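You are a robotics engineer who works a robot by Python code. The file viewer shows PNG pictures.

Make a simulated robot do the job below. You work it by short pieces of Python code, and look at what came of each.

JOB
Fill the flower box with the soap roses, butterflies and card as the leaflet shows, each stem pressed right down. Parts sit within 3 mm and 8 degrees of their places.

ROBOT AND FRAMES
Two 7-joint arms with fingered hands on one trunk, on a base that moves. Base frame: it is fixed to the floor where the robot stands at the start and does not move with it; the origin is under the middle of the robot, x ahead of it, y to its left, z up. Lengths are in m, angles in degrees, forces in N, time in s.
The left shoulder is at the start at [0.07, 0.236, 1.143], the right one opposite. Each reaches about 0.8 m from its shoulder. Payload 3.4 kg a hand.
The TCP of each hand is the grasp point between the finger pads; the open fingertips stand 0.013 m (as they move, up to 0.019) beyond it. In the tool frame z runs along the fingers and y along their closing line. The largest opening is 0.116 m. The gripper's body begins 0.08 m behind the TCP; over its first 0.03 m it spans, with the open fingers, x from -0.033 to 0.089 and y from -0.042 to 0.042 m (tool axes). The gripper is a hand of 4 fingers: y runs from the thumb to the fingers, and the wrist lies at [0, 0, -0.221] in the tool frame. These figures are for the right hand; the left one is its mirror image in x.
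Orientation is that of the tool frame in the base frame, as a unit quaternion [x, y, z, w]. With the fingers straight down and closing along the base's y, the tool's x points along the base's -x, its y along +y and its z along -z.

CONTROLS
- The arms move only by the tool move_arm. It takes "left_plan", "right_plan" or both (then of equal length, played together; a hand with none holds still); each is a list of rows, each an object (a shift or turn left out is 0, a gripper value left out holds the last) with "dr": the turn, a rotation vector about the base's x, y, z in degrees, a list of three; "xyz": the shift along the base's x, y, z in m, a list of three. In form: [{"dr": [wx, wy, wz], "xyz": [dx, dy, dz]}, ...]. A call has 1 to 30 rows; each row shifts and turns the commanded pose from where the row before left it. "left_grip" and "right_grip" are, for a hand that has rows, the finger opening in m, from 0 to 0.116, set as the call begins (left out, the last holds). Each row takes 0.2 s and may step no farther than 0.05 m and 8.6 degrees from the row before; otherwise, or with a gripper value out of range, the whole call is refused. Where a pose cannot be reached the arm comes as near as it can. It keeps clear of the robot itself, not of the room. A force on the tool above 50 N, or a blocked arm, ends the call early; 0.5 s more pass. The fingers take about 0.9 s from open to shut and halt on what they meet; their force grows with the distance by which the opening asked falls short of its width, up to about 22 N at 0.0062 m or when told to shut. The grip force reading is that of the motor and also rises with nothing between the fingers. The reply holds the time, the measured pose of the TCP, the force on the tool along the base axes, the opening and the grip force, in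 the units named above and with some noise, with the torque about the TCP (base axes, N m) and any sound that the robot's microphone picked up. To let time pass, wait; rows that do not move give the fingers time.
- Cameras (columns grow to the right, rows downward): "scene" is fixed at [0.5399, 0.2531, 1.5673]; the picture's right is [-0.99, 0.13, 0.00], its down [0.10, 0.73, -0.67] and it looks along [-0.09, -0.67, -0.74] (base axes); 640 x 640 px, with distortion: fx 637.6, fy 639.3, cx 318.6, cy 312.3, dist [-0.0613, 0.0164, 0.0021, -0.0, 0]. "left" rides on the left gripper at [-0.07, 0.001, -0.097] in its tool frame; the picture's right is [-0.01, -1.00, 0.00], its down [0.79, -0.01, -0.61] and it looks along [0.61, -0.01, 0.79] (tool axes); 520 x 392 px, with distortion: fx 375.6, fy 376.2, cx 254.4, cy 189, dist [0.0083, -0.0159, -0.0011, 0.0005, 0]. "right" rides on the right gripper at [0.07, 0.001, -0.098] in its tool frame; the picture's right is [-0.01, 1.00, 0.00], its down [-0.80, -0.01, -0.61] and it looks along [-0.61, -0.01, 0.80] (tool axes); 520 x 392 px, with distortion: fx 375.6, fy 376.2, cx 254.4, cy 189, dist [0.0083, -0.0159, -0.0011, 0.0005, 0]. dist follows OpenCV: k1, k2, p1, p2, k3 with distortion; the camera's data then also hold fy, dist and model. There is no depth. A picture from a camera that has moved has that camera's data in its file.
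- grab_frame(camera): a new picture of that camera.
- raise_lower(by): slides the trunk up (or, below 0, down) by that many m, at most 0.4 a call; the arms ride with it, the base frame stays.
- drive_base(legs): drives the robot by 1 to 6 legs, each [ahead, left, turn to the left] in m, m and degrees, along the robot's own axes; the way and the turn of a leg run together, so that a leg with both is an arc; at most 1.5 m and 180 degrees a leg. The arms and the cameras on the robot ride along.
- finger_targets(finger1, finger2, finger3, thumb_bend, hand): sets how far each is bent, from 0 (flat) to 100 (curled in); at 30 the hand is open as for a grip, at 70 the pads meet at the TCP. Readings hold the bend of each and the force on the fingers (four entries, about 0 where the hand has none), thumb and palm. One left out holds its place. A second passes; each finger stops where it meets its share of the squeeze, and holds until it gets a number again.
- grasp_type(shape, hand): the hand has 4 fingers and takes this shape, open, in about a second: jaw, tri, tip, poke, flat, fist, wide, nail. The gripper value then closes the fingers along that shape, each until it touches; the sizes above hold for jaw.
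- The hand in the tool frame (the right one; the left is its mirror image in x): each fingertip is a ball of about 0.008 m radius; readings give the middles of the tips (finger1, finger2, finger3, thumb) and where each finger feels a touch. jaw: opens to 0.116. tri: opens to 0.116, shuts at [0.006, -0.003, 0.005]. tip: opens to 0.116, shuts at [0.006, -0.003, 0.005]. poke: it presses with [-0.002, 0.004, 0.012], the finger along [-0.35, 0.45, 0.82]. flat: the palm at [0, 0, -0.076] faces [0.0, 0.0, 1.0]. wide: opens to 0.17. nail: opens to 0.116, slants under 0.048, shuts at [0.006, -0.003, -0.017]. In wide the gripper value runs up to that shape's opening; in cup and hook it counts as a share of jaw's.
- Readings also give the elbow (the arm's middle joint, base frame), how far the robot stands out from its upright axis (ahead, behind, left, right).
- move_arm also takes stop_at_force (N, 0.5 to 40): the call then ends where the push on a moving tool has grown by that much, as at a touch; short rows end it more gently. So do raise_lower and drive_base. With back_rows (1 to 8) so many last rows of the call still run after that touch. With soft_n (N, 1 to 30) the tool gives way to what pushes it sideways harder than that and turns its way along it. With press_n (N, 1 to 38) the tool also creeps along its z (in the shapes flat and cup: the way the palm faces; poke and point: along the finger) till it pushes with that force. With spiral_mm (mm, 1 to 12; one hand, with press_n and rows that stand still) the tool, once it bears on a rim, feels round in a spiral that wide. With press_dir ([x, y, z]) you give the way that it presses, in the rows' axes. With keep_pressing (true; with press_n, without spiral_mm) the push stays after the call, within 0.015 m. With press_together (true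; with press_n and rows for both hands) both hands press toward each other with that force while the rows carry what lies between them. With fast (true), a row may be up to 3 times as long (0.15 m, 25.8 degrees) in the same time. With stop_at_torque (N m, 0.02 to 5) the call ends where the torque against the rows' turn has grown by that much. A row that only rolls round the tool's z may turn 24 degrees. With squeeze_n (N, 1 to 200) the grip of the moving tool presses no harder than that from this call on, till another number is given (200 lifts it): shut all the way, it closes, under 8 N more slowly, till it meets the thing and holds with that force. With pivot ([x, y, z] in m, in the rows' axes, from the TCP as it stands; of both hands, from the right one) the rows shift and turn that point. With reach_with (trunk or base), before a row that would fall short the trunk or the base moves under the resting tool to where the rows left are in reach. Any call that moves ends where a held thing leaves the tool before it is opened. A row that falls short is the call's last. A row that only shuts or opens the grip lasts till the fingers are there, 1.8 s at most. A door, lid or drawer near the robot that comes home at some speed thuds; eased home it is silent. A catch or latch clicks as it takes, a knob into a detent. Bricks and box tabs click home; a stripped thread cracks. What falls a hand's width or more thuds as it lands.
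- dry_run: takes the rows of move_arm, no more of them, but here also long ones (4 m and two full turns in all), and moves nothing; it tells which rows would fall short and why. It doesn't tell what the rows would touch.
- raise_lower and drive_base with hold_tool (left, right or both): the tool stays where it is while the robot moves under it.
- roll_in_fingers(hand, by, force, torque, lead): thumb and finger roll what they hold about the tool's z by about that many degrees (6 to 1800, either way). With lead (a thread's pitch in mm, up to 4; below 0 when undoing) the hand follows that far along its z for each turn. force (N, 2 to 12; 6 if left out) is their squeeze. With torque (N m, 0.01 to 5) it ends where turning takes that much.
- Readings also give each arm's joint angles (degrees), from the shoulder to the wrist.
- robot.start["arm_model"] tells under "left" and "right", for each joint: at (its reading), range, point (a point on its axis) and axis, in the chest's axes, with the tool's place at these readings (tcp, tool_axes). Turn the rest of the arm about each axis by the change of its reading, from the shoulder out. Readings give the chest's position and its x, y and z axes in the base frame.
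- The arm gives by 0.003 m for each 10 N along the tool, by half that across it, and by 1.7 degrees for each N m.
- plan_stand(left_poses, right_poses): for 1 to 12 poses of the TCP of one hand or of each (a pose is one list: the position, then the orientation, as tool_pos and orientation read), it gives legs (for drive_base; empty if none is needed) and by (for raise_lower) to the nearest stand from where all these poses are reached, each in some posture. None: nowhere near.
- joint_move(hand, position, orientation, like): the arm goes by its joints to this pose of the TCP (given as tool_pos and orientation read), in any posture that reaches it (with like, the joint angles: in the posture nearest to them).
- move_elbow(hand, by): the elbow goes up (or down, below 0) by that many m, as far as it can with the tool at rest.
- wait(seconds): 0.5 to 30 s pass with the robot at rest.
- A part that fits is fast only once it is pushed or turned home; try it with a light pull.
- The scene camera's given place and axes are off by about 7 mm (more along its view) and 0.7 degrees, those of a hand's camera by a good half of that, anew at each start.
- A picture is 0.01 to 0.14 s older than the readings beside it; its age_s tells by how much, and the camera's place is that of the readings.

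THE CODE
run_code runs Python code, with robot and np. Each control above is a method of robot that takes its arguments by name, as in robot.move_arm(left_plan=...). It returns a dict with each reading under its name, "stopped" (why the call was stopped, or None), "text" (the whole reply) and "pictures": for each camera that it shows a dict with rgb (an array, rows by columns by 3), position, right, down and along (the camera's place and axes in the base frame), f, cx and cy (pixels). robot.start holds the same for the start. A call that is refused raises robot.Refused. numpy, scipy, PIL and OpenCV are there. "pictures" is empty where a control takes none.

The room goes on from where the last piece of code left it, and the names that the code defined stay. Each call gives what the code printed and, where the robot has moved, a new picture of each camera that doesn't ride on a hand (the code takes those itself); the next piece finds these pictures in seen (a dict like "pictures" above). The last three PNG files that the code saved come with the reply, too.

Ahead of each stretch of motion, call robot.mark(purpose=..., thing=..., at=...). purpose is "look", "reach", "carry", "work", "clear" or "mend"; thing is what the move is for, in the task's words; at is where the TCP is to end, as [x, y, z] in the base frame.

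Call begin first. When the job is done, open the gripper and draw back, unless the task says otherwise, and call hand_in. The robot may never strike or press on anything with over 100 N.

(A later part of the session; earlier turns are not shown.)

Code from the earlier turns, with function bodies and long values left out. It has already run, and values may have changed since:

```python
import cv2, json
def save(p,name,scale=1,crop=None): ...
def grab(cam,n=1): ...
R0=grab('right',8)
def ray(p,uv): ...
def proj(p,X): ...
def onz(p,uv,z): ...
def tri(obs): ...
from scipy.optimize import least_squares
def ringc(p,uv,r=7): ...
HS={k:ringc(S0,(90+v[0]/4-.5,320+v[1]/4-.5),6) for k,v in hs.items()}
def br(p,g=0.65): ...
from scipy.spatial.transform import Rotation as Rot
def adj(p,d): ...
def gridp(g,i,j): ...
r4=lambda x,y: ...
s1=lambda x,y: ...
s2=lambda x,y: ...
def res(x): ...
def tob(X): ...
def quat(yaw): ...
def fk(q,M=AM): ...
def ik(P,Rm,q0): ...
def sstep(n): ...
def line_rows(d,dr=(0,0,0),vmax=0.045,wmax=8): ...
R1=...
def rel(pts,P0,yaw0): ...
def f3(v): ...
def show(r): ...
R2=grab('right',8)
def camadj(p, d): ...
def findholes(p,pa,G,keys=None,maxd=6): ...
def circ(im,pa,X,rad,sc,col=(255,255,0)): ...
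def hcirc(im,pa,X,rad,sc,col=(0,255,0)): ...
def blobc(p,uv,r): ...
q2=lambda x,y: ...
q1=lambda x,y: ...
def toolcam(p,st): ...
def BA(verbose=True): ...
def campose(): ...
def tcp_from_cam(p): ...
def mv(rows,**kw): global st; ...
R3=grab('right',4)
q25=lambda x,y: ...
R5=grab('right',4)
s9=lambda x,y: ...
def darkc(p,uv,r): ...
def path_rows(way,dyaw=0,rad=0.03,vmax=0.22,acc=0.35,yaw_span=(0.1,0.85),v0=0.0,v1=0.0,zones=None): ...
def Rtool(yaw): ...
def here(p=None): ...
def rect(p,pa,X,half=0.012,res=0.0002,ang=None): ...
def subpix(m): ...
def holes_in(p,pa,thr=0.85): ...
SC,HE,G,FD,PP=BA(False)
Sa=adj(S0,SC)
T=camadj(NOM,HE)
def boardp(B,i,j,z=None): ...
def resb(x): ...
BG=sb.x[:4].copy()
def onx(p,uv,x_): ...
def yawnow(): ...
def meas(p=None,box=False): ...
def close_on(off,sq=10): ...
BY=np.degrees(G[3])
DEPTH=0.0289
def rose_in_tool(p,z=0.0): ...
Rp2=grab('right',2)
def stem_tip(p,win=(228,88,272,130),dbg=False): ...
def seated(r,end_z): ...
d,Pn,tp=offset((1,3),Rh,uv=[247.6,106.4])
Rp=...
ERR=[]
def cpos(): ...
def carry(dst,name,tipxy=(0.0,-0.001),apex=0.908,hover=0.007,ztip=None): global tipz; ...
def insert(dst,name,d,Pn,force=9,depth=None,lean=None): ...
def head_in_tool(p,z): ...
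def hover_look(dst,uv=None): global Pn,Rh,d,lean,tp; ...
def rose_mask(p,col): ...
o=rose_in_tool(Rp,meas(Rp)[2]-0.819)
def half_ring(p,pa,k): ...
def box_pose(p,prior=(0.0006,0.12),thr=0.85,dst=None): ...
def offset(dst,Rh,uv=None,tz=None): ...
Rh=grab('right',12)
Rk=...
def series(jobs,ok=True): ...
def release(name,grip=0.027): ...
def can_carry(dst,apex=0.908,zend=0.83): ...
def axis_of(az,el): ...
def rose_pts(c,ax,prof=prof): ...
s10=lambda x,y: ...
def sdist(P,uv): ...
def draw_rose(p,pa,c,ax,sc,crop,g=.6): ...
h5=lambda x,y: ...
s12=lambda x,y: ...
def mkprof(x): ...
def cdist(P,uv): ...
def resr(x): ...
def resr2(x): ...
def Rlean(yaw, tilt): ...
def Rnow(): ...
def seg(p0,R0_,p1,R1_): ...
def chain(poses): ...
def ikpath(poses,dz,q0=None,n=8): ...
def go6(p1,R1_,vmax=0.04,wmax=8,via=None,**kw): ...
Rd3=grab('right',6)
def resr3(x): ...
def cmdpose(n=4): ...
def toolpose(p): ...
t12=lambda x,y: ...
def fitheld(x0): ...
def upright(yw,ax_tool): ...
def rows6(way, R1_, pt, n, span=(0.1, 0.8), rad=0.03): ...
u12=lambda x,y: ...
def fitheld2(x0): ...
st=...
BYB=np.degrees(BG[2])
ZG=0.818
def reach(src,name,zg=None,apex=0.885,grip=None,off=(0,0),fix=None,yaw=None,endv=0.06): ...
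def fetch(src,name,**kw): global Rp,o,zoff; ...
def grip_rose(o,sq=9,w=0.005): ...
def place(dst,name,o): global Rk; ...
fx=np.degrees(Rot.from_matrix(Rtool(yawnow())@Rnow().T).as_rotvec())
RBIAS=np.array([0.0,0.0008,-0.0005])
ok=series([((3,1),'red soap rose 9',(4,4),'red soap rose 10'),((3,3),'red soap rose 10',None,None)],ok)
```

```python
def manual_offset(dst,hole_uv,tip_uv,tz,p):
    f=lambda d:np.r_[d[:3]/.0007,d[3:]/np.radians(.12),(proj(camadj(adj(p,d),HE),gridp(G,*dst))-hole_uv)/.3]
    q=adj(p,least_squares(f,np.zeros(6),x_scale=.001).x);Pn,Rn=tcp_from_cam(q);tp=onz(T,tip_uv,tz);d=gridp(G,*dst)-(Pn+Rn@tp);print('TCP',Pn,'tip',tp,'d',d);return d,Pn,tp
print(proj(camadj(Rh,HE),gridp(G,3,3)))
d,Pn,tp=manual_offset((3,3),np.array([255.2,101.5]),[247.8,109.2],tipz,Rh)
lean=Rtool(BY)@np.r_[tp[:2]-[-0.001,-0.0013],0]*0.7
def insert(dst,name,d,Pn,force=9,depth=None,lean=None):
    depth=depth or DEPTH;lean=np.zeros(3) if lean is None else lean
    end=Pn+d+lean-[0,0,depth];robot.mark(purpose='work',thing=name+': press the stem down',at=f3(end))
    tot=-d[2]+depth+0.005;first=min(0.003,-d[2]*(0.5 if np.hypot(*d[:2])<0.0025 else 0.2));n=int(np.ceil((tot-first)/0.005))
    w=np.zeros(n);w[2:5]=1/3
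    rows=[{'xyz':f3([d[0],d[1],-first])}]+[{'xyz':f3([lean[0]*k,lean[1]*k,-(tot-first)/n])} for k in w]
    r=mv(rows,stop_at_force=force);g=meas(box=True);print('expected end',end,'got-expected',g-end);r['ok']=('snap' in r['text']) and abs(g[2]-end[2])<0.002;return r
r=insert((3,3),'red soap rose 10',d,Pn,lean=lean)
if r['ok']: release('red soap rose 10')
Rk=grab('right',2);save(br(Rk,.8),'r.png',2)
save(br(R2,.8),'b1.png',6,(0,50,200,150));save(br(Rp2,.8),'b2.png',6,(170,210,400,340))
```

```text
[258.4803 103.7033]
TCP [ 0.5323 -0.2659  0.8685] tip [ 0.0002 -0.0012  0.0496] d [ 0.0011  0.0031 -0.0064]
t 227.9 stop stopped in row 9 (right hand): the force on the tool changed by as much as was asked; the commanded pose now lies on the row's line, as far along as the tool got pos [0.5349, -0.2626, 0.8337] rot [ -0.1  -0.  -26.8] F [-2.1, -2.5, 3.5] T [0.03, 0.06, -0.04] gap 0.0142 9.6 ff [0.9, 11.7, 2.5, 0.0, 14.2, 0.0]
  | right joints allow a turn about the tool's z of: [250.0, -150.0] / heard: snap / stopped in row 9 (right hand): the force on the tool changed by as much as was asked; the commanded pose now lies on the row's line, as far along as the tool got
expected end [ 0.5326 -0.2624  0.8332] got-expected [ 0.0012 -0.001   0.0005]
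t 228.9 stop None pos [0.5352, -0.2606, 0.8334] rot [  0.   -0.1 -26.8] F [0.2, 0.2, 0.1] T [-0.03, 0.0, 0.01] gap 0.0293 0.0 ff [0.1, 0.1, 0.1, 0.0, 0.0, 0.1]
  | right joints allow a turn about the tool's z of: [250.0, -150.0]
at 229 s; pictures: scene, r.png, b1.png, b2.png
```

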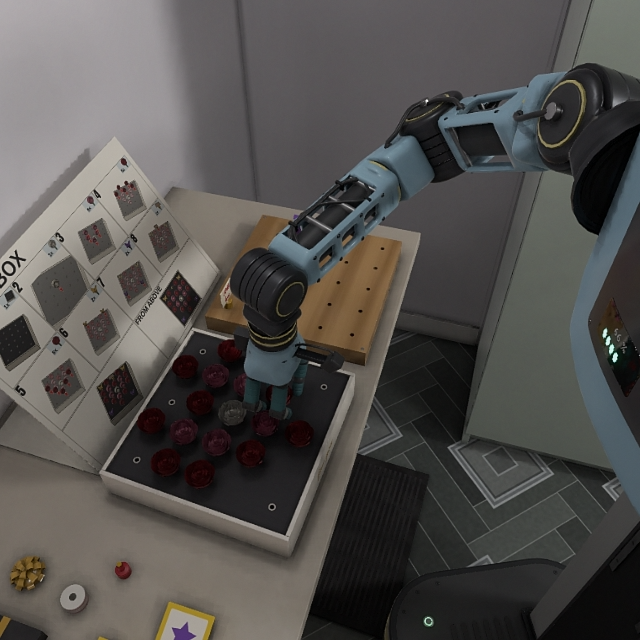

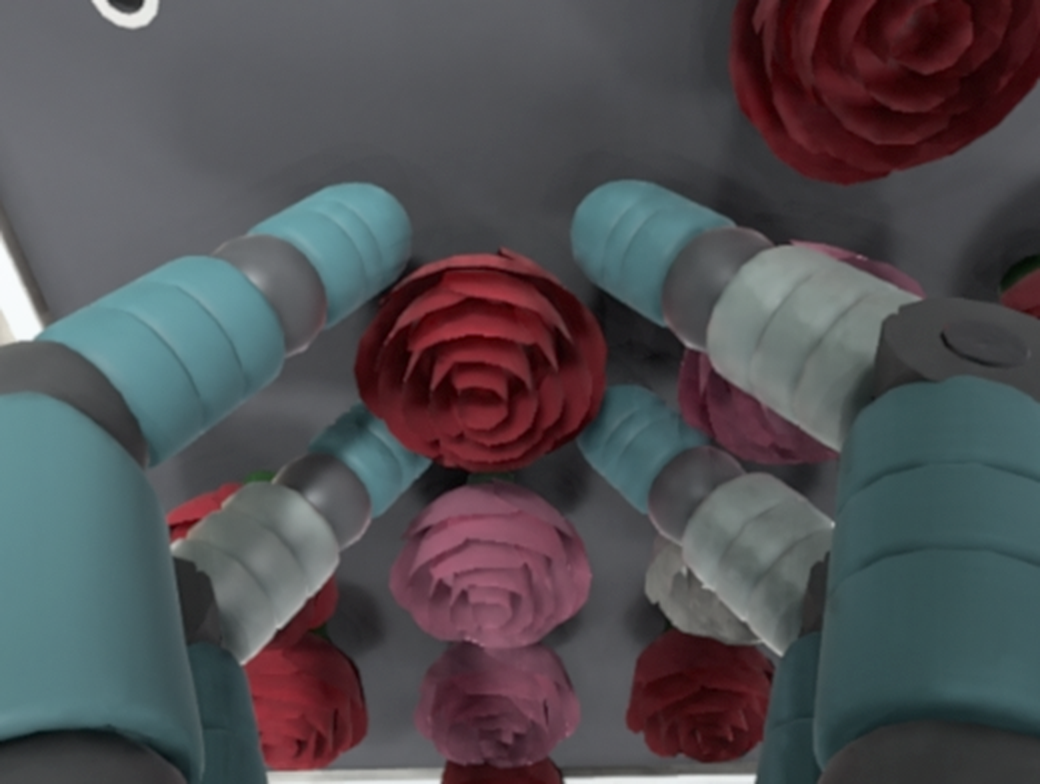

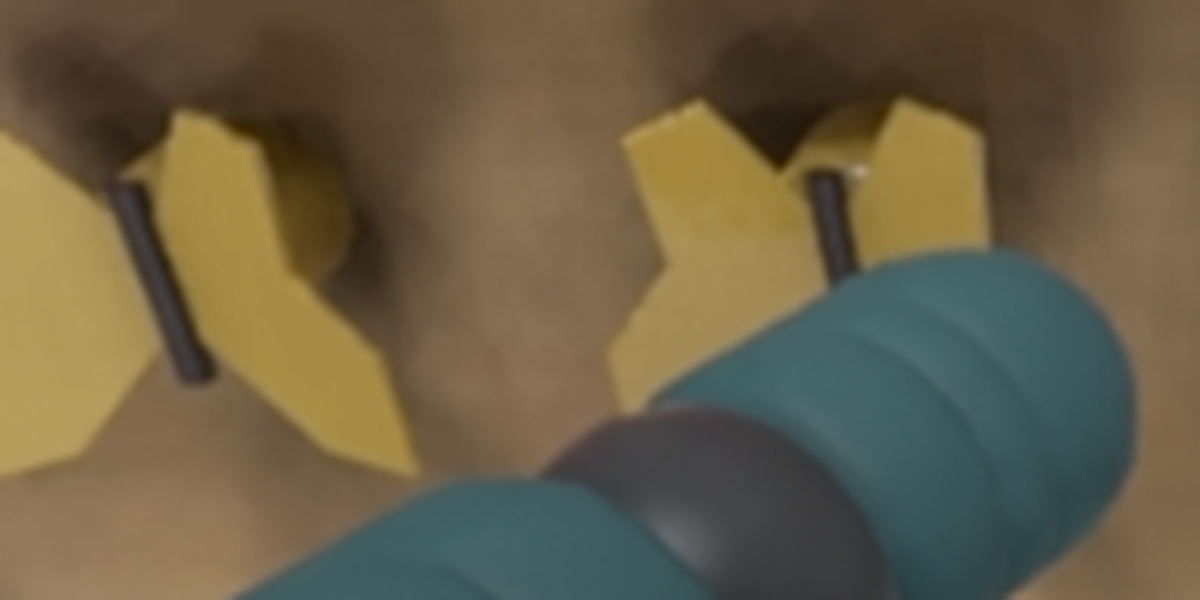

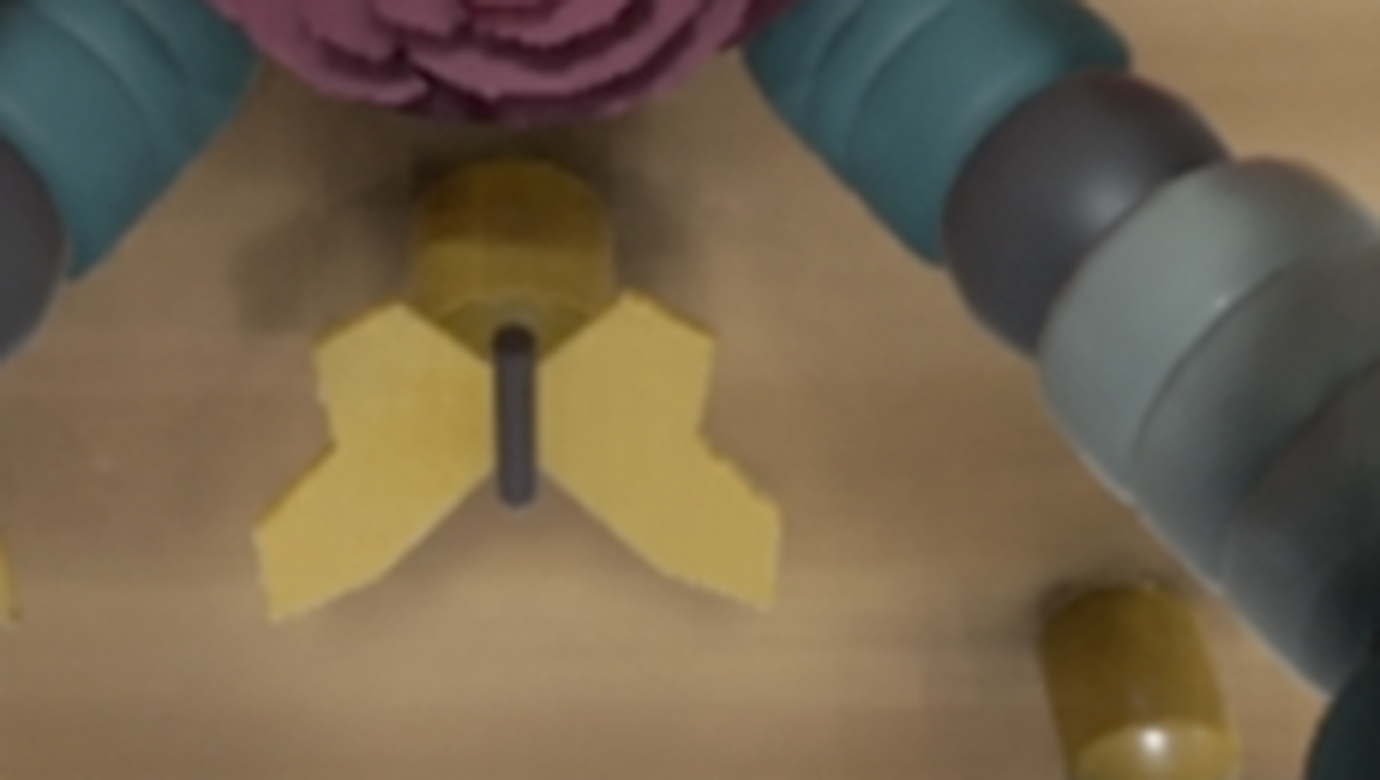

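```python
pa=camadj(Rp2,HE);Pn_,Rn_=tcp_from_cam(Rp2);b6=lambda x,y:np.array([170+x/6-.5,210+y/6-.5])
ea=np.array([np.cos(BG[2]),np.sin(BG[2]),0]);eb=np.array([-np.sin(BG[2]),np.cos(BG[2]),0]);O=boardp(BG,1,1)
def loc(X): d=X-O;return np.array([d@ea,d@eb,X[2]])
def ona(p,uv,a_): d=ray(p,uv);t=((O+a_*ea-p['position'])@ea)/(d@ea);return loc(p['position']+t*d)
print('collar sides',ona(pa,b6(414,270),0),ona(pa,b6(613,265),0))
print('collar bottom front',ona(pa,b6(513,157),-0.007),'top front',ona(pa,b6(513,297),-0.007))
for z in (0.813,0.815): print('body',z,loc(onz(pa,b6(514,335),z)),loc(onz(pa,b6(517,500),z)))
Ra=camadj(adj(R0,FD['R0']),HE);p5=camadj(adj(R5,FD['R5']),HE);p2=camadj(adj(R2,FD['R2']),HE)
W={'hindR':(b6(400,302),r4(712,570),q25(283,154)),'hindR2':(b6(314,350),r4(693,578),q25(253,172)),'notchR':(b6(334,447),r4(688,606),q25(269,222)),'foreR':(b6(254,530),r4(660,626),q25(246,260)),'tipR':(b6(271,622),r4(650,655),q25(259,308)),
'hindL':(b6(627,290),r4(777,592),q25(367,152)),'hindL2':(b6(715,340),r4(792,608),q25(400,168))}
for k,(u1,u2,u3) in W.items():
    X,e=tri([(pa,u1),(Ra,u2),(p5,u3)]);print(k,loc(X),e)
print('tipL',loc(onz(pa,b6(772,610),0.8205)),'leadR',loc(onz(pa,b6(378,578),0.8172)))
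O=boardp(BG,0,0);p3_=camadj(adj(R3,FD['R3']),HE)
print('card collar',ona(p3_,q25(593,660),0),ona(p3_,q25(677,660),0),ona(p3_,q25(634,592),-0.007),ona(p3_,q25(634,650),-0.007),[loc(PP[k]) for k in ('card tl','card tr','card bl','card br')])
for nm,uv,x_ in [('near dist L',(405,355),.019),('near dist R',(822,348),.019),('far dist L',(437,605),-.019),('far dist R',(810,598),-.019),('near mid L',(130,500),.019),('near mid R',(1145,455),.019)]: print(nm,onx(T,q25(*uv),x_))
for k in ['plan c']: print(tob(PP[k]))
print('leaflet',tob(tri([(Sa,np.array([457/4-.5,120+66/4-.5])),(camadj(Rd3,HE),q25(275,898))])[0]), tob(tri([(Ra,r4(527,770)),(camadj(R1,HE),q1(174,163))])[0]))
```

```text
collar sides [-0.     -0.0071  0.7995] [-0.      0.0074  0.7995]
collar bottom front [-0.007   0.0003  0.7952] top front [-0.007   0.0001  0.8087]
body 0.813 [-0.008   0.0001  0.813 ] [0.0093 0.     0.813 ]
body 0.815 [-0.0103  0.0001  0.815 ] [0.0067 0.     0.815 ]
hindR [-0.0134 -0.0079  0.8146] [2.04, 1.04, 1.08]
hindR2 [-0.0112 -0.0128  0.8171] [0.83, 0.57, 0.76]
notchR [-0.0024 -0.0119  0.8176] [0.42, 0.22, 0.29]
foreR [ 0.0045 -0.0173  0.8192] [1.58, 0.86, 0.62]
tipR [ 0.0142 -0.0171  0.8196] [0.98, 0.58, 0.55]
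hindL [-0.014   0.0078  0.8151] [1.14, 0.55, 0.34]
hindL2 [-0.0116  0.0132  0.8167] [0.82, 0.06, 0.7]
tipL [0.0121 0.0174 0.8205] leadR [ 0.0121 -0.0099  0.8172]
card collar [-0.     -0.0065  0.8041] [0.     0.0081 0.8045] [-0.007   0.0008  0.7947] [-0.007   0.0006  0.8084] [array([0.0008, 0.021 , 0.8423]), array([ 0.0008, -0.0192,  0.8421]), array([-0.0008,  0.0206,  0.8107]), array([-0.0005, -0.0193,  0.8104])]
near dist L [ 0.019  -0.0234 -0.0095]
near dist R [ 0.019   0.0206 -0.0099]
far dist L [-0.019  -0.0258 -0.0083]
far dist R [-0.019   0.0231 -0.0085]
near mid L [ 0.019  -0.0425 -0.0334]
near mid R [ 0.019   0.0456 -0.0302]
[ 0.1875 -0.1927  0.8052]
leaflet [ 0.251  -0.1599  1.0552] [ 0.1762 -0.3028  0.7593]
at 229 s; pictures: none, as the robot has not moved
```

```python
def finger_pts(x,sg,yt,z=0.004):
    dl=yt-0.012
    J=np.array([[x,sg*yt,z],[x,sg*(0.0225+0.8*dl),-0.0095],[x,sg*(0.044+0.45*dl),-0.032],[x,sg*0.032,-0.08]]);P=[];Rr=[]
    for i,(r0,r1) in enumerate([(.008,.0083),(.0083,.0095),(.011,.012)]):
        u=np.linspace(0,1,8)[:,None];P+=list(J[i]*(1-u)+J[i+1]*u);Rr+=list(r0+(r1-r0)*u[:,0])
    return np.array(P),np.array(Rr)
RP=np.array([(0,.8125),(.007,.8125),(.0175,.8185),(.0185,.8345),(.0155,.839),(.009,.842),(0,.8435)])
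def seg2(P,A,B):
    u=np.clip(((P-A)@(B-A))/((B-A)@(B-A)),0,1);return np.linalg.norm(P-A-u[:,None]*(B-A),axis=1)
def d_rose(P,c):
    Q=np.c_[np.linalg.norm(P[:,:2]-c,axis=1),P[:,2]];return np.min([seg2(Q,RP[i],RP[i+1]) for i in range(1,len(RP)-1)],0)
wp=np.array([(-.005,.0015,.8125),(-.0137,.008,.815),(-.0114,.013,.817),(-.0024,.012,.8172),(.0045,.0173,.8195),(.0135,.0173,.820),(.012,.010,.817),(.005,.0015,.8125)])
WING=np.concatenate([np.linspace(wp[i],wp[(i+1)%8],10) for i in range(8)]+[np.linspace([-.009,0,.814],[.008,0,.814],10)]);WING=np.r_[WING,WING*[1,-1,1]]
CARD=np.array([(0,b_,z_) for b_ in np.linspace(-.02,.02,21) for z_ in np.linspace(.8105,.842,14)])
def d_pts(P,W): return np.linalg.norm(P[:,None]-W[None],axis=2).min(1)
def d_wall(P):
    m=np.abs(P[:,:2]).max(1);return np.hypot(np.clip(np.abs(m-0.1308)-0.0028,0,None),np.clip(P[:,2]-0.817,0,None))
ROSES=[np.array([(2-i)*G[4],(2-j)*G[4]]) for (i,j) in HS if (i,j) not in [(0,0),(0,4),(4,0),(4,4),(0,2)]]
def clear(dst,side,t,phi,delta,own=WING,zp=0.8215,pair=0.019,retreat=(0,0,1),faryt=0.008):
    # side=+1: tool x points to +b. t>0 leans the hand toward its camera side
    yaw=-90*side+phi;R=Rlean(yaw,t);c=np.array([(2-dst[0])*G[4],(2-dst[1])*G[4],zp]);T0=c-R@np.array([pair,0,0.004]);W=own+[c[0],c[1],0.0154]
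    out=[]
    for dl,ups in((0,[0]),(delta,np.arange(0,0.04,0.002))):
        fp=[finger_pts(pair,sg,0.014+dl) for sg in(1,-1)]+[finger_pts(-pair,sg,max(faryt,0.014+dl if dl else 0)) for sg in(1,-1)]
        P=np.concatenate([f[0] for f in fp])@R.T+T0;Rr=np.concatenate([f[1] for f in fp]);ro=wl=wi=1
        for u in ups:
            Q=P+u*np.array(retreat);ro=min(ro,min((d_rose(Q,k)-Rr).min() for k in ROSES if np.linalg.norm(k-c[:2])<0.12));wl=min(wl,(d_wall(Q)-Rr).min());wi=min(wi,(d_pts(Q,W)-Rr).min())
        out+=[ro,wl,wi]
    return np.array(out)*1000
for dst,side in(((0,0),-1),((0,4),1),((0,4),-1)):
    res_=[]
    for t in(15,25,32,40):
        for phi in range(-30,31,10):
            for dl in(0.003,0.005,0.007):
                c_=clear(dst,side,t,phi,dl);res_.append((round(min(c_),1),t,phi,dl,c_.round(1).tolist()))
    print(dst,side);[print('  ',x) for x in sorted(res_,reverse=True)[:7]]
```

```text
(0, 0) -1
   (np.float64(-2.4), 40, 10, 0.007, [0.2, 5.9, -2.4, -1.9, 1.7, 0.3])
   (np.float64(-2.4), 40, 10, 0.005, [0.2, 5.9, -2.4, -0.9, 3.0, -1.1])
   (np.float64(-2.5), 40, 10, 0.003, [0.2, 5.9, -2.4, -0.1, 4.2, -2.5])
   (np.float64(-2.5), 25, 10, 0.003, [-0.5, 6.9, -2.5, -2.0, 4.9, -2.1])
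   (np.float64(-2.6), 32, 10, 0.005, [0.2, 6.5, -2.6, -2.2, 3.2, -1.1])
   (np.float64(-2.6), 32, 10, 0.003, [0.2, 6.5, -2.6, -1.1, 4.6, -2.3])
   (np.float64(-2.8), 40, 30, 0.007, [1.4, 6.3, -2.4, -0.1, 3.0, -2.8])
(0, 4) 1
   (np.float64(-2.4), 40, -10, 0.007, [0.2, 5.9, -2.4, -1.9, 1.7, 0.3])
   (np.float64(-2.4), 40, -10, 0.005, [0.2, 5.9, -2.4, -0.9, 3.0, -1.1])
   (np.float64(-2.5), 40, -10, 0.003, [0.2, 5.9, -2.4, -0.1, 4.2, -2.5])
   (np.float64(-2.5), 25, -10, 0.003, [-0.5, 6.9, -2.5, -2.0, 4.9, -2.1])
   (np.float64(-2.6), 32, -10, 0.005, [0.2, 6.5, -2.6, -2.2, 3.2, -1.1])
   (np.float64(-2.6), 32, -10, 0.003, [0.2, 6.5, -2.6, -1.1, 4.6, -2.3])
   (np.float64(-2.8), 40, -20, 0.007, [-0.4, 6.0, -2.8, -1.6, 2.1, -1.8])
(0, 4) -1
   (np.float64(-2.4), 40, 10, 0.007, [-0.1, 5.9, -2.4, -1.9, 1.7, 0.3])
   (np.float64(-2.4), 40, 10, 0.005, [-0.1, 5.9, -2.4, -0.9, 3.0, -1.1])
   (np.float64(-2.5), 40, 10, 0.003, [-0.1, 5.9, -2.4, -0.1, 4.2, -2.5])
   (np.float64(-2.8), 40, 30, 0.007, [1.0, 6.3, -2.4, -2.4, 3.0, -2.8])
   (np.float64(-2.8), 40, 20, 0.007, [-0.2, 6.0, -2.8, -0.9, 2.1, -1.8])
   (np.float64(-3.5), 40, 20, 0.005, [-0.2, 6.0, -2.8, -1.0, 3.3, -3.5])
   (np.float64(-4.7), 40, 30, 0.005, [1.0, 6.3, -2.4, -2.1, 4.0, -4.7])
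at 229 s; pictures: none, as the robot has not moved
```

```python
PINB=np.array([0.019,0,0.0045]);ZP=0.806
def plan_part(src,dst,side,t,phi):
    Rb=Rlean(BYB-90*side+phi,t);Rx=Rlean(BY-90*side+phi,t)
    return Rb,boardp(BG,*src,ZP)-Rb@PINB,Rx,gridp(G,*dst)*[1,1,0]+[0,0,ZP+0.0154]-Rx@PINB
C=np.array(st['chest position']);qs=np.array(st['right_joint angles']);cp0=cpos()
for src,dst,side,t,phi in [((1,1),(0,0),-1,40,10),((1,1),(0,0),-1,32,10),((1,2),(0,4),1,40,-10),((1,4),(4,0),1,25,0),((1,3),(4,4),1,25,0),((0,0),(0,2),1,40,-10),((0,0),(0,2),-1,40,10)]:
    Rb,pb,Rx,px=plan_part(src,dst,side,t,phi);ps=[(cp0+[0,0,.06],Rnow()),(pb+[0,0,.06],Rb),(pb,Rb),(pb+[0,0,.09],Rb),(px+[0,0,.075],Rx),(px-[0,0,.004],Rx)]
    print(src,dst,side,t,robot.dry_run(right_plan=chain(ps))['text'].split('\n')[0])
    for dz in (0,-0.12): o_=ikpath(ps,dz,n=5);print('    ',dz,o_[2],o_[5])
```

```text
(1, 1) (0, 0) -1 40 right hand would fall short: row 2, 3, 4, 5 (row 2: joint 7 at its end (1 is at the shoulder); short by 0.036 m and 17.0 degrees; another posture of the arm reaches the last pose; with reach_with the robot looks for a place from which the rows are in reach)
     0 ([-15, 60, 8, 83, 90, -75, -169], np.float64(116.5)) ([42, 31, -44, 50, 90, -64, -169], np.float64(4.5))
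     -0.12 ([167, 130, -144, 90, 86, -103, -169], np.float64(82.1)) ([48, 42, -45, 70, 92, -71, -153], np.float64(0.0))
(1, 1) (0, 0) -1 32 right hand would fall short: row 2, 3, 4, 5 (row 2: joint 7 at its end (1 is at the shoulder); short by 0.028 m and 13.0 degrees; another posture of the arm reaches the last pose; with reach_with the robot looks for a place from which the rows are in reach)
     0 ([-13, 66, -1, 83, 90, -69, -169], np.float64(92.0)) ([41, 24, -32, 51, 69, -71, -164], np.float64(0.0))
     -0.12 ([141, 110, -144, 93, 100, -81, -169], np.float64(67.4)) ([96, 42, -125, 71, 140, -46, -160], np.float64(0.0))
(1, 2) (0, 4) 1 40 every row is in reach
     0 ([24, 57, -42, 69, 34, -94, 42], np.float64(0.0)) ([58, 23, -74, 35, 45, -99, 52], np.float64(0.0))
     -0.12 ([31, 73, -45, 87, 47, -105, 43], np.float64(0.0)) ([86, 37, -111, 62, 80, -103, 63], np.float64(0.0))
(1, 4) (4, 0) 1 25 every row is in reach
     0 ([15, 75, -45, 64, 61, -64, 20], np.float64(0.0)) ([55, 22, -86, 82, 59, -102, 90], np.float64(0.0))
     -0.12 ([23, 94, -50, 81, 73, -71, 21], np.float64(0.0)) ([80, 27, -97, 97, 83, -104, 99], np.float64(0.0))
(1, 3) (4, 4) 1 25 every row is in reach
     0 ([14, 73, -42, 72, 56, -70, 28], np.float64(0.0)) ([25, 57, -59, 113, 45, -102, 78], np.float64(0.0))
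     -0.12 ([21, 92, -45, 88, 69, -77, 29], np.float64(0.0)) ([75, 69, -96, 128, 72, -102, 88], np.float64(0.0))
(0, 0) (0, 2) 1 40 right hand would fall short: row 6 (row 6: the arm is stretched; short by 0.06 m and 0.0 degrees; the last pose is in reach with the trunk moved by -0.1 m; with reach_with the robot looks for a place from which the rows are in reach)
     0 ([42, 36, -47, 47, 24, -97, 39], np.float64(0.0)) ([63, 3, -77, 11, 46, -94, 50], np.float64(20.5))
     -0.12 ([70, 55, -87, 70, 59, -105, 50], np.float64(0.0)) ([84, 15, -114, 38, 86, -104, 59], np.float64(0.0))
(0, 0) (0, 2) -1 40 right hand would fall short: row 2, 3, 4, 5, 6 (row 2: joint 7 at its end (1 is at the shoulder); short by 0.031 m and 15.0 degrees; another posture of the arm reaches the last pose; with reach_with the robot looks for a place from which the rows are in reach)
     0 ([6, 59, -10, 74, 90, -73, -169], np.float64(105.7)) ([30, 43, -33, 64, 90, -68, -169], np.float64(19.6))
     -0.12 ([9, 58, 7, 76, 90, -94, -169], np.float64(67.3)) ([29, 39, -10, 75, 78, -89, -161], np.float64(0.0))
at 229 s; pictures: scene
```

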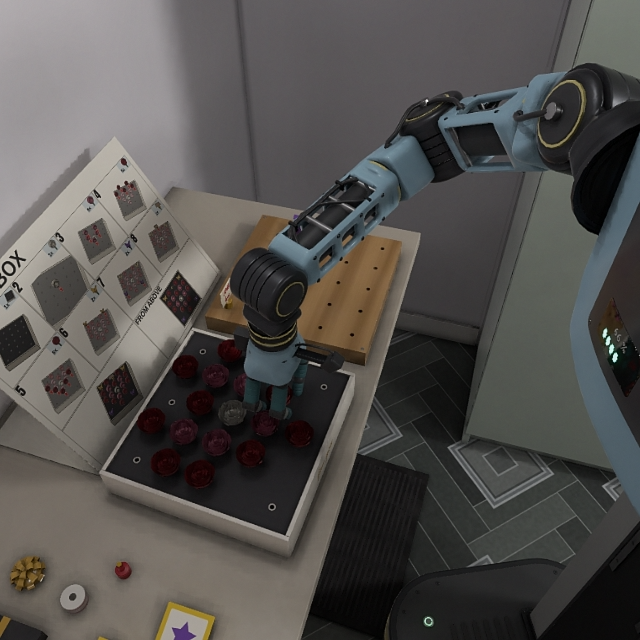

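```python
def hand_pts(yt,pair,faryt):
    fp=[finger_pts(pair,sg,yt) for sg in(1,-1)]+[finger_pts(-pair,sg,faryt) for sg in(1,-1)]
    P=np.concatenate([f[0] for f in fp]);Rr=np.concatenate([f[1] for f in fp])
    body=np.array([(x_,y_,z_) for x_ in(-.033,0,.033) for y_ in np.linspace(-.042,.042,5) for z_ in(-.078,-.1,-.125)]+[(x_,y_,z_) for x_ in(.05,.07,.089) for y_ in(-.015,0,.015) for z_ in(-.085,-.1,-.115)]+[(-.055,y_,z_) for y_ in(-.02,.02) for z_ in(-.09,-.13)])
    return np.r_[P,body],np.r_[Rr,np.full(len(body),.002)]
def to_world(W,c,yaw,dz=0): return W@Rot.from_euler('z',yaw,degrees=True).as_matrix().T+[c[0],c[1],dz]
COL=np.array([(0,0,z_) for z_ in(.796,.80,.804,.808)])
def obstacles(board,box):
    ob={}
    for k in board: ob['b%d%d'%k]=to_world(CARD if k==(0,0) else WING,boardp(BG,*k),BYB)
    for k in box: ob['x%d%d'%k]=to_world(CARD if k==(0,2) else WING,gridp(G,*k),BY,0.0154)
    return ob
def tobv(P):
    c,s_=np.cos(G[3]),np.sin(G[3]);d_=P-G[:3];return np.c_[c*d_[:,0]+s_*d_[:,1],-s_*d_[:,0]+c*d_[:,1],P[:,2]]
def clr(P0,R,yt,pair,faryt,ob,ups=(0,),rose=True):
    H_,Rr=hand_pts(yt,pair,faryt);out={}
    for u in ups:
        P=H_@R.T+P0+(np.array([0,0,u]) if np.ndim(u)==0 else u);Q=tobv(P)
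        dd={k:(d_pts(P,W)-Rr).min() for k,W in ob.items()}
        dd['rose']=min((d_rose(Q,k)-Rr).min() for k in ROSES);dd['wall']=(d_wall(Q)-Rr).min();dd['leaf']=((0.176+(Q[:,2]-0.76)*0.254-Q[:,0])*.97-Rr).min()
        for k,v in dd.items(): out[k]=min(out.get(k,1),v)
    return {k:round(float(v)*1000,1) for k,v in out.items() if v<0.012}
def plan_part(src,dst,t,phi,zp=ZP):
    pin=np.array([0.019*np.sign(t),0,0.0045]);Rb=Rlean(BYB-90+phi,t);Rx=Rlean(BY-90+phi,t)
    return Rb,boardp(BG,*src,zp)-Rb@pin,Rx,gridp(G,*dst)*[1,1,0]+[0,0,zp+0.0154]-Rx@pin,pin
UP=np.arange(0,0.05,0.003)
for src,dst,board,cands in [((1,2),(0,4),[(0,0),(1,1),(1,2),(1,3),(1,4)],[(40,-10),(40,0),(40,-20),(35,-10)]),((1,1),(0,0),[(0,0),(1,1),(1,3),(1,4)],[(-15,10),(-15,20),(-25,10),(-25,20),(-35,10)])]:
    for t,phi in cands:
        Rb,pb,Rx,px,pin=plan_part(src,dst,t,phi);ob=obstacles(board,[]);ox=obstacles([k for k in board if k!=src],[dst])
        print(src,t,phi,'\n  in  ',clr(pb,Rb,.025,pin[0],.025,ob,UP),'\n  shut',clr(pb,Rb,.014,pin[0],.008,ob),'\n  seat',clr(px,Rx,.014,pin[0],.008,ox),'\n  out ',clr(px,Rx,.018,pin[0],.018,ox,UP))
```

```text
(1, 2) 40 -10 
  in   {'b12': 3.4, 'b13': 4.8} 
  shut {'b12': -2.6, 'b13': 4.9} 
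  seat {'x04': -2.6, 'rose': 0.4, 'wall': 6.1} 
  out  {'x04': -2.0, 'rose': -0.2, 'wall': 3.8}
(1, 2) 40 0 
  in   {'b12': 5.7, 'b13': 9.2} 
  shut {'b12': -1.0, 'b13': 5.0} 
  seat {'x04': -1.0, 'rose': -3.4, 'wall': 6.5} 
  out  {'x04': 0.6, 'rose': -5.3, 'wall': 3.9}
(1, 2) 40 -20 
  in   {'b00': -1.0, 'b12': 1.7, 'b13': 2.8} 
  shut {'b00': -1.0, 'b12': -3.0, 'b13': 6.4} 
  seat {'x04': -3.0, 'rose': -0.2, 'wall': 6.1} 
  out  {'x04': -4.5, 'rose': -0.9, 'wall': 4.0}
(1, 2) 35 -10 
  in   {'b12': 3.4, 'b13': 2.1} 
  shut {'b12': -2.7, 'b13': 1.7} 
  seat {'x04': -2.7, 'rose': 0.8, 'wall': 6.5} 
  out  {'x04': -1.9, 'rose': -1.0, 'wall': 4.0}
(1, 1) -15 10 
  in   {'b00': 1.5, 'b11': 3.5} 
  shut {'b00': 7.5, 'b11': -2.2} 
  seat {'x00': -2.2, 'rose': -1.3, 'wall': 6.7} 
  out  {'x00': -1.8, 'rose': -3.3, 'wall': 4.6}
(1, 1) -15 20 
  in   {'b00': 6.9, 'b11': 1.8} 
  shut {'b11': -4.0} 
  seat {'x00': -4.0, 'rose': 2.1, 'wall': 6.7} 
  out  {'x00': -4.4, 'rose': 0.4, 'wall': 5.2}
(1, 1) -25 10 
  in   {'b00': 4.9, 'b11': 3.4} 
  shut {'b00': 9.9, 'b11': -2.7} 
  seat {'x00': -2.7, 'rose': -0.2, 'wall': 7.1} 
  out  {'x00': -1.8, 'rose': -2.3, 'wall': 4.3}
(1, 1) -25 20 
  in   {'b00': 7.2, 'b11': 1.8} 
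  shut {'b11': -3.8} 
  seat {'x00': -3.8, 'rose': 4.0, 'wall': 7.4} 
  out  {'x00': -4.4, 'rose': 2.2, 'wall': 4.8}
(1, 1) -35 10 
  in   {'b00': 9.7, 'b11': 3.4} 
  shut {'b11': -2.7} 
  seat {'x00': -2.7, 'rose': 0.8, 'wall': 6.5} 
  out  {'x00': -1.9, 'rose': -1.0, 'wall': 4.0}
at 229 s; pictures: none, as the robot has not moved
```

```python
def path6(way,R1_,pt,rad,span=(0.15,0.85),zones=None,vmax=0.2,R0_=None):
    R0_=Rnow() if R0_ is None else R0_;way=[np.array(w,float) for w in way]
    rr=path_rows(way,rad=rad,vmax=vmax,zones=zones);W0=way[0]+np.cumsum([[0,0,0]]+[q['xyz'] for q in rr],0);n=len(rr)
    from scipy.interpolate import PchipInterpolator
    fW=PchipInterpolator(np.linspace(0,1,len(W0)),W0);rv=Rot.from_matrix(R1_@R0_.T).as_rotvec()
    while True:
        u=np.linspace(0,1,n+1);W=fW(u);v=np.clip((u-span[0])/(span[1]-span[0]),0,1);v=0.6*v+0.4*v*v*(3-2*v)
        Rs=[Rot.from_rotvec(rv*k).as_matrix()@R0_ for k in v];Ps=[w-R@pt for w,R in zip(W,Rs)]
        rows=[seg(Ps[i],Rs[i],Ps[i+1],Rs[i+1]) for i in range(n)]
        if max(np.linalg.norm(q['dr']) for q in rows)<8.4 and max(np.linalg.norm(q['xyz']) for q in rows)<0.048: return rows,Ps,Rs
        n+=1
def check(rows,Ps,Rs,ob,yt,pair,faryt,skip=0):
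    out={}
    for p,R in list(zip(Ps,Rs))[skip:]:
        for k,v in clr(p,R,yt,pair,faryt,ob).items(): out[k]=min(out.get(k,99),v)
    t=robot.dry_run(right_plan=rows)['text'].split('\n')[0];print(len(rows),'rows',out,t);return 'every row' in t
Rb,pb,Rx,px,pin=plan_part((1,2),(0,4),40,-10)
a=cpos()+Rnow()@pin;b=pb+Rb@pin;hv=b+[0,0,0.035]
rows,Ps,Rs=path6([a,np.r_[a[:2],0.885],np.r_[b[:2],0.885],hv],Rb,pin,rad=[(0.022,0.05),(0.06,0.035)],span=(0.2,0.92))
ob=obstacles([(0,0),(1,1),(1,2),(1,3),(1,4)],[])
if check(rows,Ps,Rs,ob,.0215,pin[0],.0215,2):
    robot.mark(purpose='reach',thing='yellow butterfly 1',at=f3(pb))
    r=mv(rows)
    r=robot.raise_lower(by=-0.12,hold_tool='right');st=r;show(r);print(r['right_joint angles'],meas(),Ps[-1])
    Rb1=grab('right',4);save(br(Rb1,.8),'r.png',2.5)
```

```text
21 rows {'rose': 2.8} every row is in reach
t 233.7 stop None pos [0.5035, -0.5643, 0.8584] rot [   0.2  -40.1 -124.2] F [0.1, -0.1, 0.1] T [0.01, 0.0, -0.02] gap 0.0267 0.0 ff [0.1, 0.0, 0.0, 0.0, 0.0, 0.1]
  | right joints allow a turn about the tool's z of: [180.0, -220.0]
t 236.2 stop None pos [0.5037, -0.5648, 0.8588] rot [   0.2  -39.9 -124.3] F [0.9, 0.6, -0.6] T [-0.01, -0.02, 0.01] gap 0.0267 0.1 ff [0.0, 0.0, 0.0, 0.0, 0.0, 0.0]
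[25.4, 73.5, -32.7, 91.8, 45.3, -111.8, 40.5] [ 0.5022 -0.5643  0.8585] [ 0.502  -0.5655  0.8567]
at 236 s; pictures: scene, r.png
```

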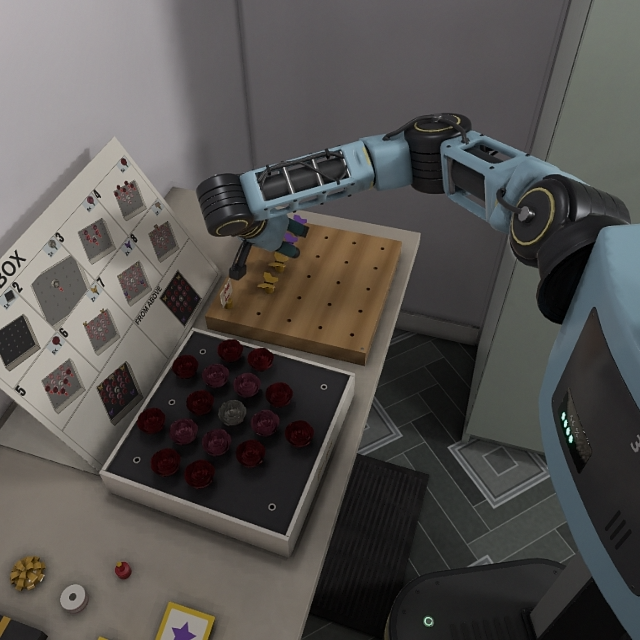

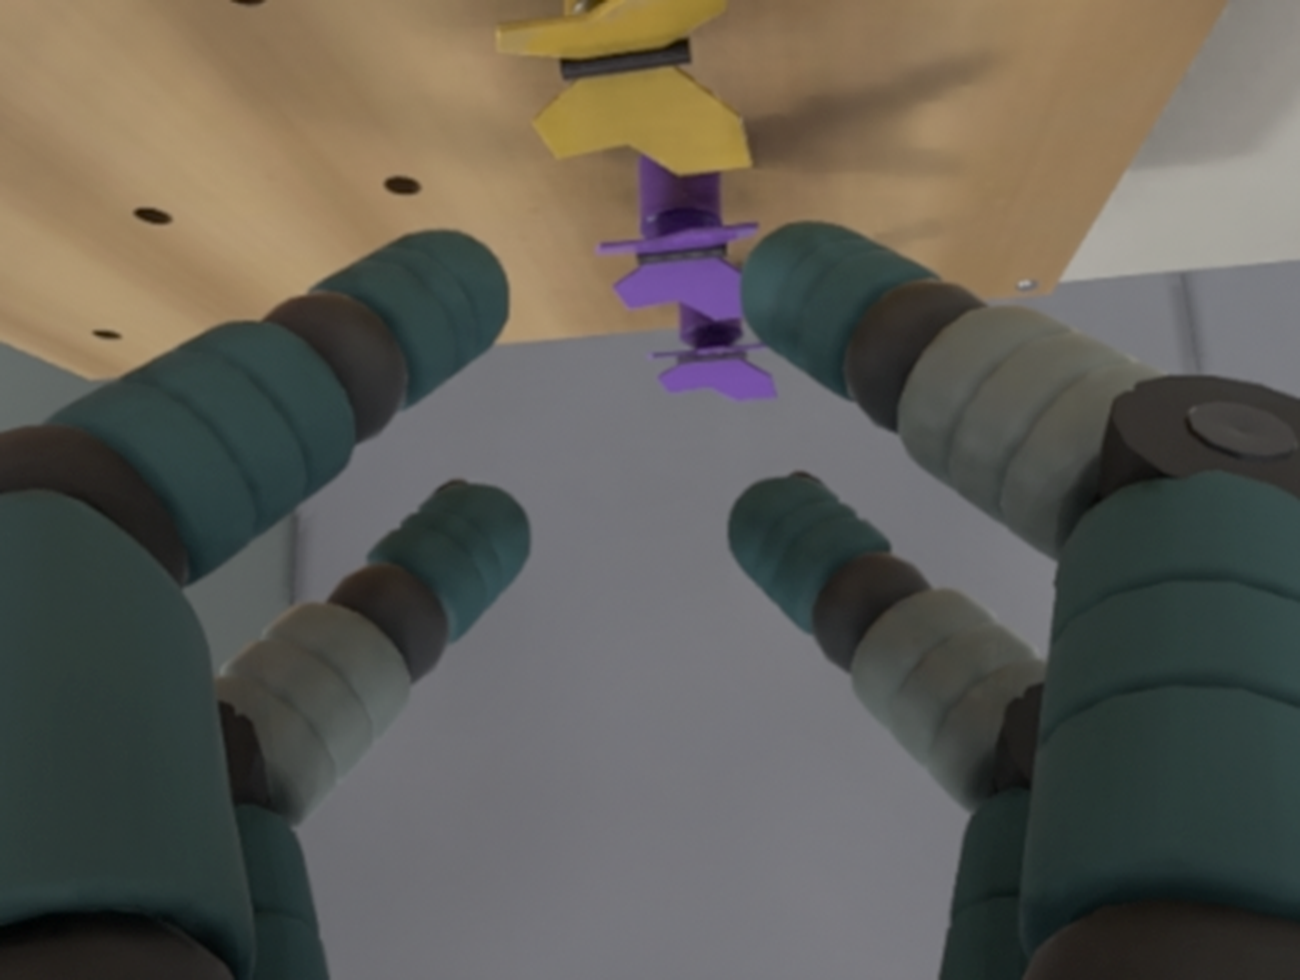

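```python
def overlay(p,pa,W,sc=2.5,g=.8,col=(255,0,0),im=None):
    im=cv2.resize(br(p,g),None,fx=sc,fy=sc,interpolation=cv2.INTER_CUBIC) if im is None else im
    for uv in (proj(pa,W)+.5)*sc: cv2.circle(im,(int(uv[0]),int(uv[1])),1,col,-1)
    return im
th=np.linspace(0,2*np.pi,30);COLR=np.concatenate([np.c_[0.00715*np.cos(th),0.00715*np.sin(th),0*th+z_] for z_ in(.7955,.8087)])
pa=camadj(Rb1,HE)
def board_holes(p,pa,keys):
    out={}
    for k in keys:
        X=boardp(BG,*k)
        if (X-pa['position'])@pa['along']<0.05: continue
        uv=proj(pa,X)
        if 12<uv[0]<508 and 12<uv[1]<380:
            rr=0.005*375/((X-pa['position'])@pa['along']);c_=darkc(p,uv,rr);u,v=np.int32(c_+.5)
            if p['rgb'][v,u].astype(int).sum()<150 and np.linalg.norm(c_-uv)<6: out[k]=c_
    return out
Hb=board_holes(Rb1,pa,[(i,j) for i in(2,3,4) for j in range(5)]);print({k:v-proj(pa,boardp(BG,*k)) for k,v in Hb.items()})
im=overlay(Rb1,pa,np.concatenate([to_world(np.r_[WING,COLR],boardp(BG,1,j),BYB) for j in(2,3,4)]),5);save(im,'r0.png',1,(700,0,1900,900))
a=(cpos()+meas())/2;dd=pb-a;print(dd,robot.dry_run(right_plan=[{'xyz':f3(dd)}])['text'].split('\n')[0])
r=mv([{'xyz':f3([dd[0],dd[1],dd[2]*0.16])}]+[{'xyz':[0,0,float(dd[2]*f)]} for f in(.15,.15,.15,.15,.14,.1)],right_grip=0.034,stop_at_force=2.5,squeeze_n=6)
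Rb2=grab('right',4);pa=camadj(Rb2,HE);print(meas(Rb2)-pb,r['right_joint angles'])
im=overlay(Rb2,pa,to_world(np.r_[WING,COLR],boardp(BG,1,2),BYB),5);save(im,'r.png',1,(600,100,1900,1100))
```

```text
{(2, 3): array([-3.5492, -1.495 ]), (2, 4): array([-3.0264,  0.2751]), (3, 4): array([0.852 , 2.5861]), (4, 4): array([-4.8277,  0.7127])}
[ 0.     -0.0007 -0.0363] every row is in reach
t 238.3 stop None pos [0.5017, -0.567, 0.8211] rot [   0.2  -39.9 -124.3] F [0.0, 0.3, -0.8] T [0.02, -0.01, -0.02] gap 0.034 0.1 ff [0.1, 0.1, 0.0, 0.0, 0.1, 0.0]
  | right joints allow a turn about the tool's z of: [140.0, -220.0]
[-0.0016 -0.0005  0.0007] [23.6, 70.4, -34.4, 88.4, 42.8, -107.8, 41.4]
at 238 s; pictures: scene, r0.png, r.png
```

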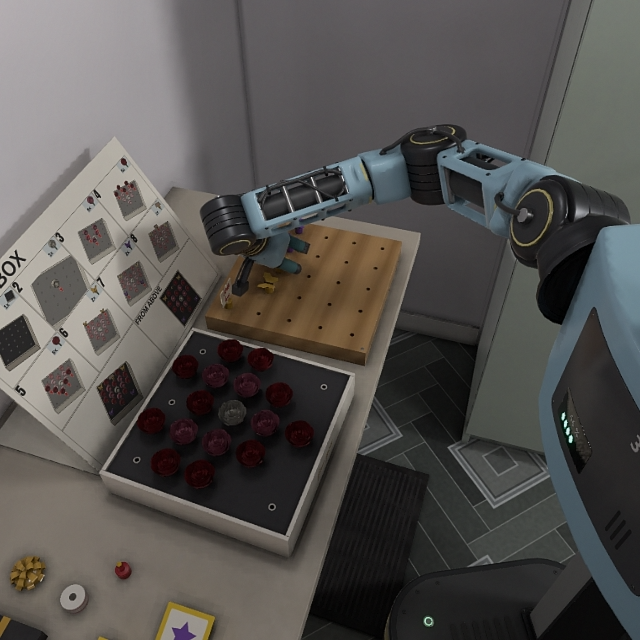

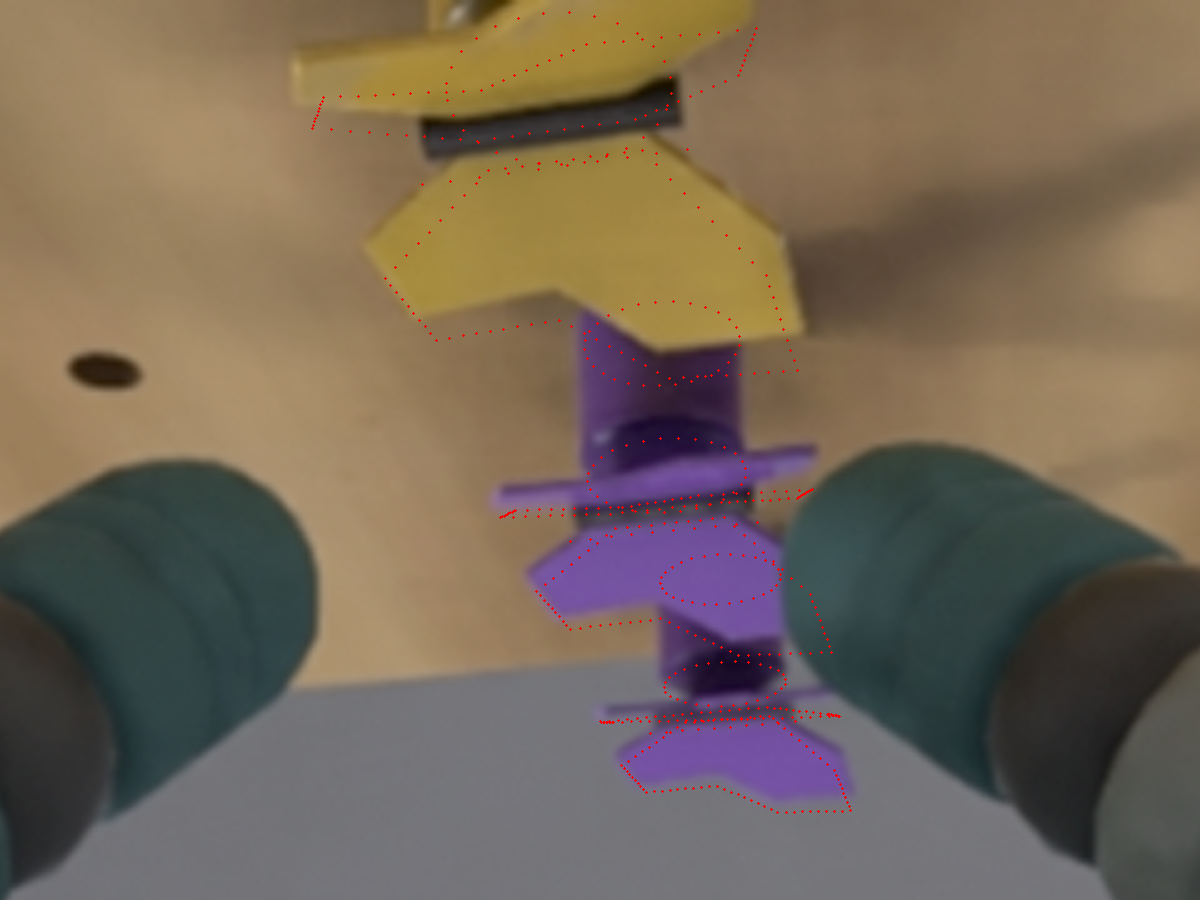

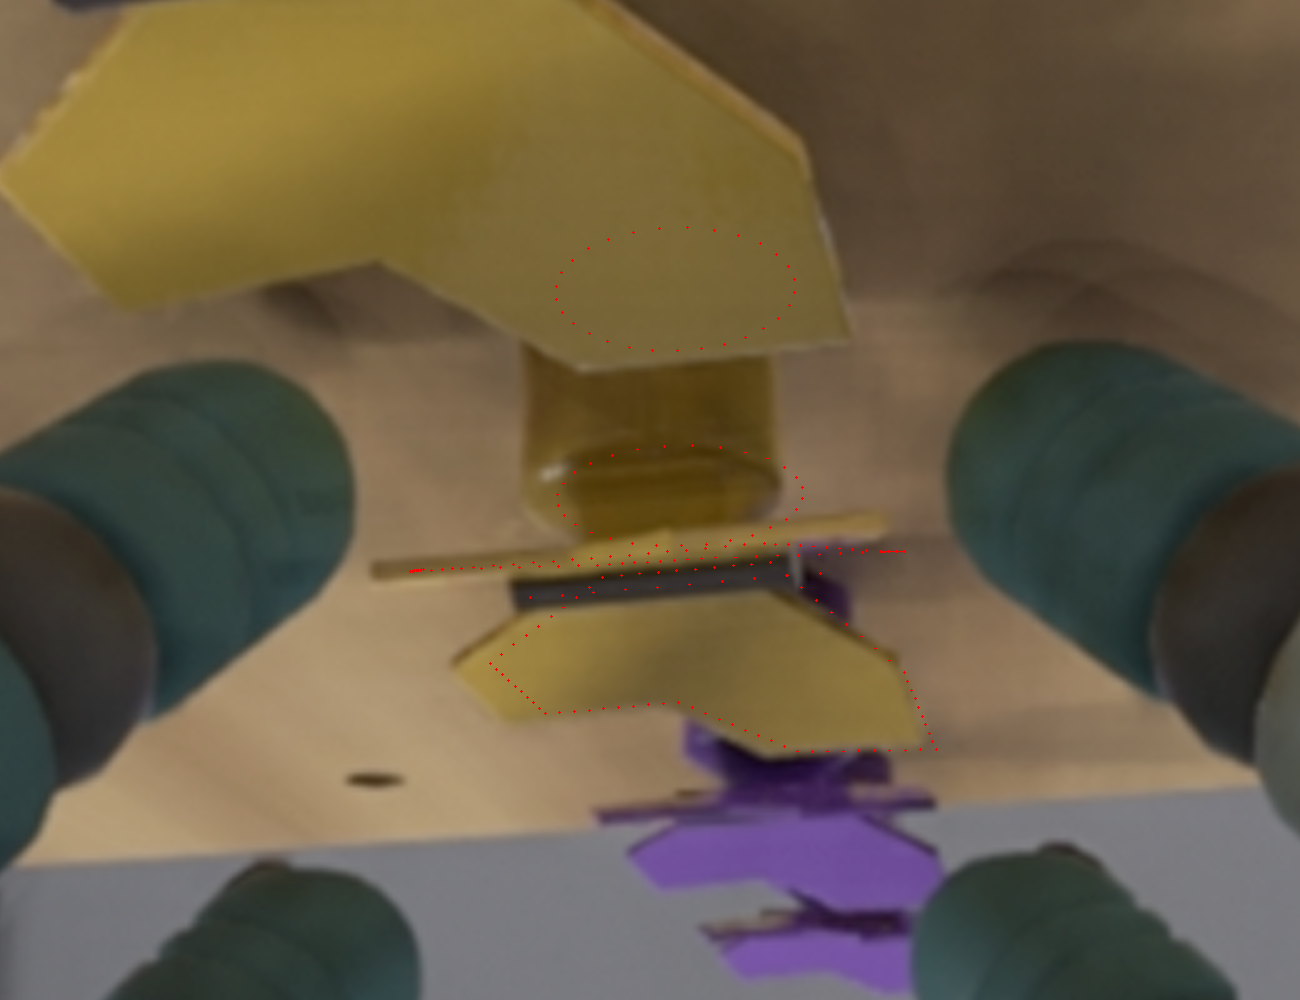

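```python
fw=np.array([np.cos(np.radians(BYB-100)),np.sin(np.radians(BYB-100)),0])
r=mv([{'xyz':f3(-0.0008*fw+[0,0,-0.0012])}]+[{'xyz':[0,0,0]}]*4,right_grip=0.0,squeeze_n=7)
print(r['right_fingertips'],r.get('right_touch'),r['right_bend'])
Rb3=grab('right',4);pa=camadj(Rb3,HE);print(meas(Rb3)-pb)
im=overlay(Rb3,pa,to_world(np.r_[WING,COLR],boardp(BG,1,2),BYB),5);save(im,'r.png',1,(600,100,1900,1300))
```

```text
t 239.9 stop None pos [0.5037, -0.5659, 0.8213] rot [   0.2  -39.9 -124.3] F [0.3, 0.2, 0.4] T [0.02, -0.02, -0.01] gap 0.0072 7.1 ff [0.8, 0.0, 0.1, 0.1, 0.8, 0.0]
  | right joints allow a turn about the tool's z of: [140.0, -220.0]
[[0.0191, 0.0156, 0.005], [-0.0181, 0.0071, 0.0053], [-0.0183, -0.007, 0.0052], [0.0178, -0.0143, 0.0045]] [[0.0192, 0.0079, 0.004], None, None, [0.0187, -0.0072, 0.004]] [65.0, 70.0, 70.0, 65.0]
[ 0.0001  0.0009 -0.0007]
at 240 s; pictures: scene, r.png
```

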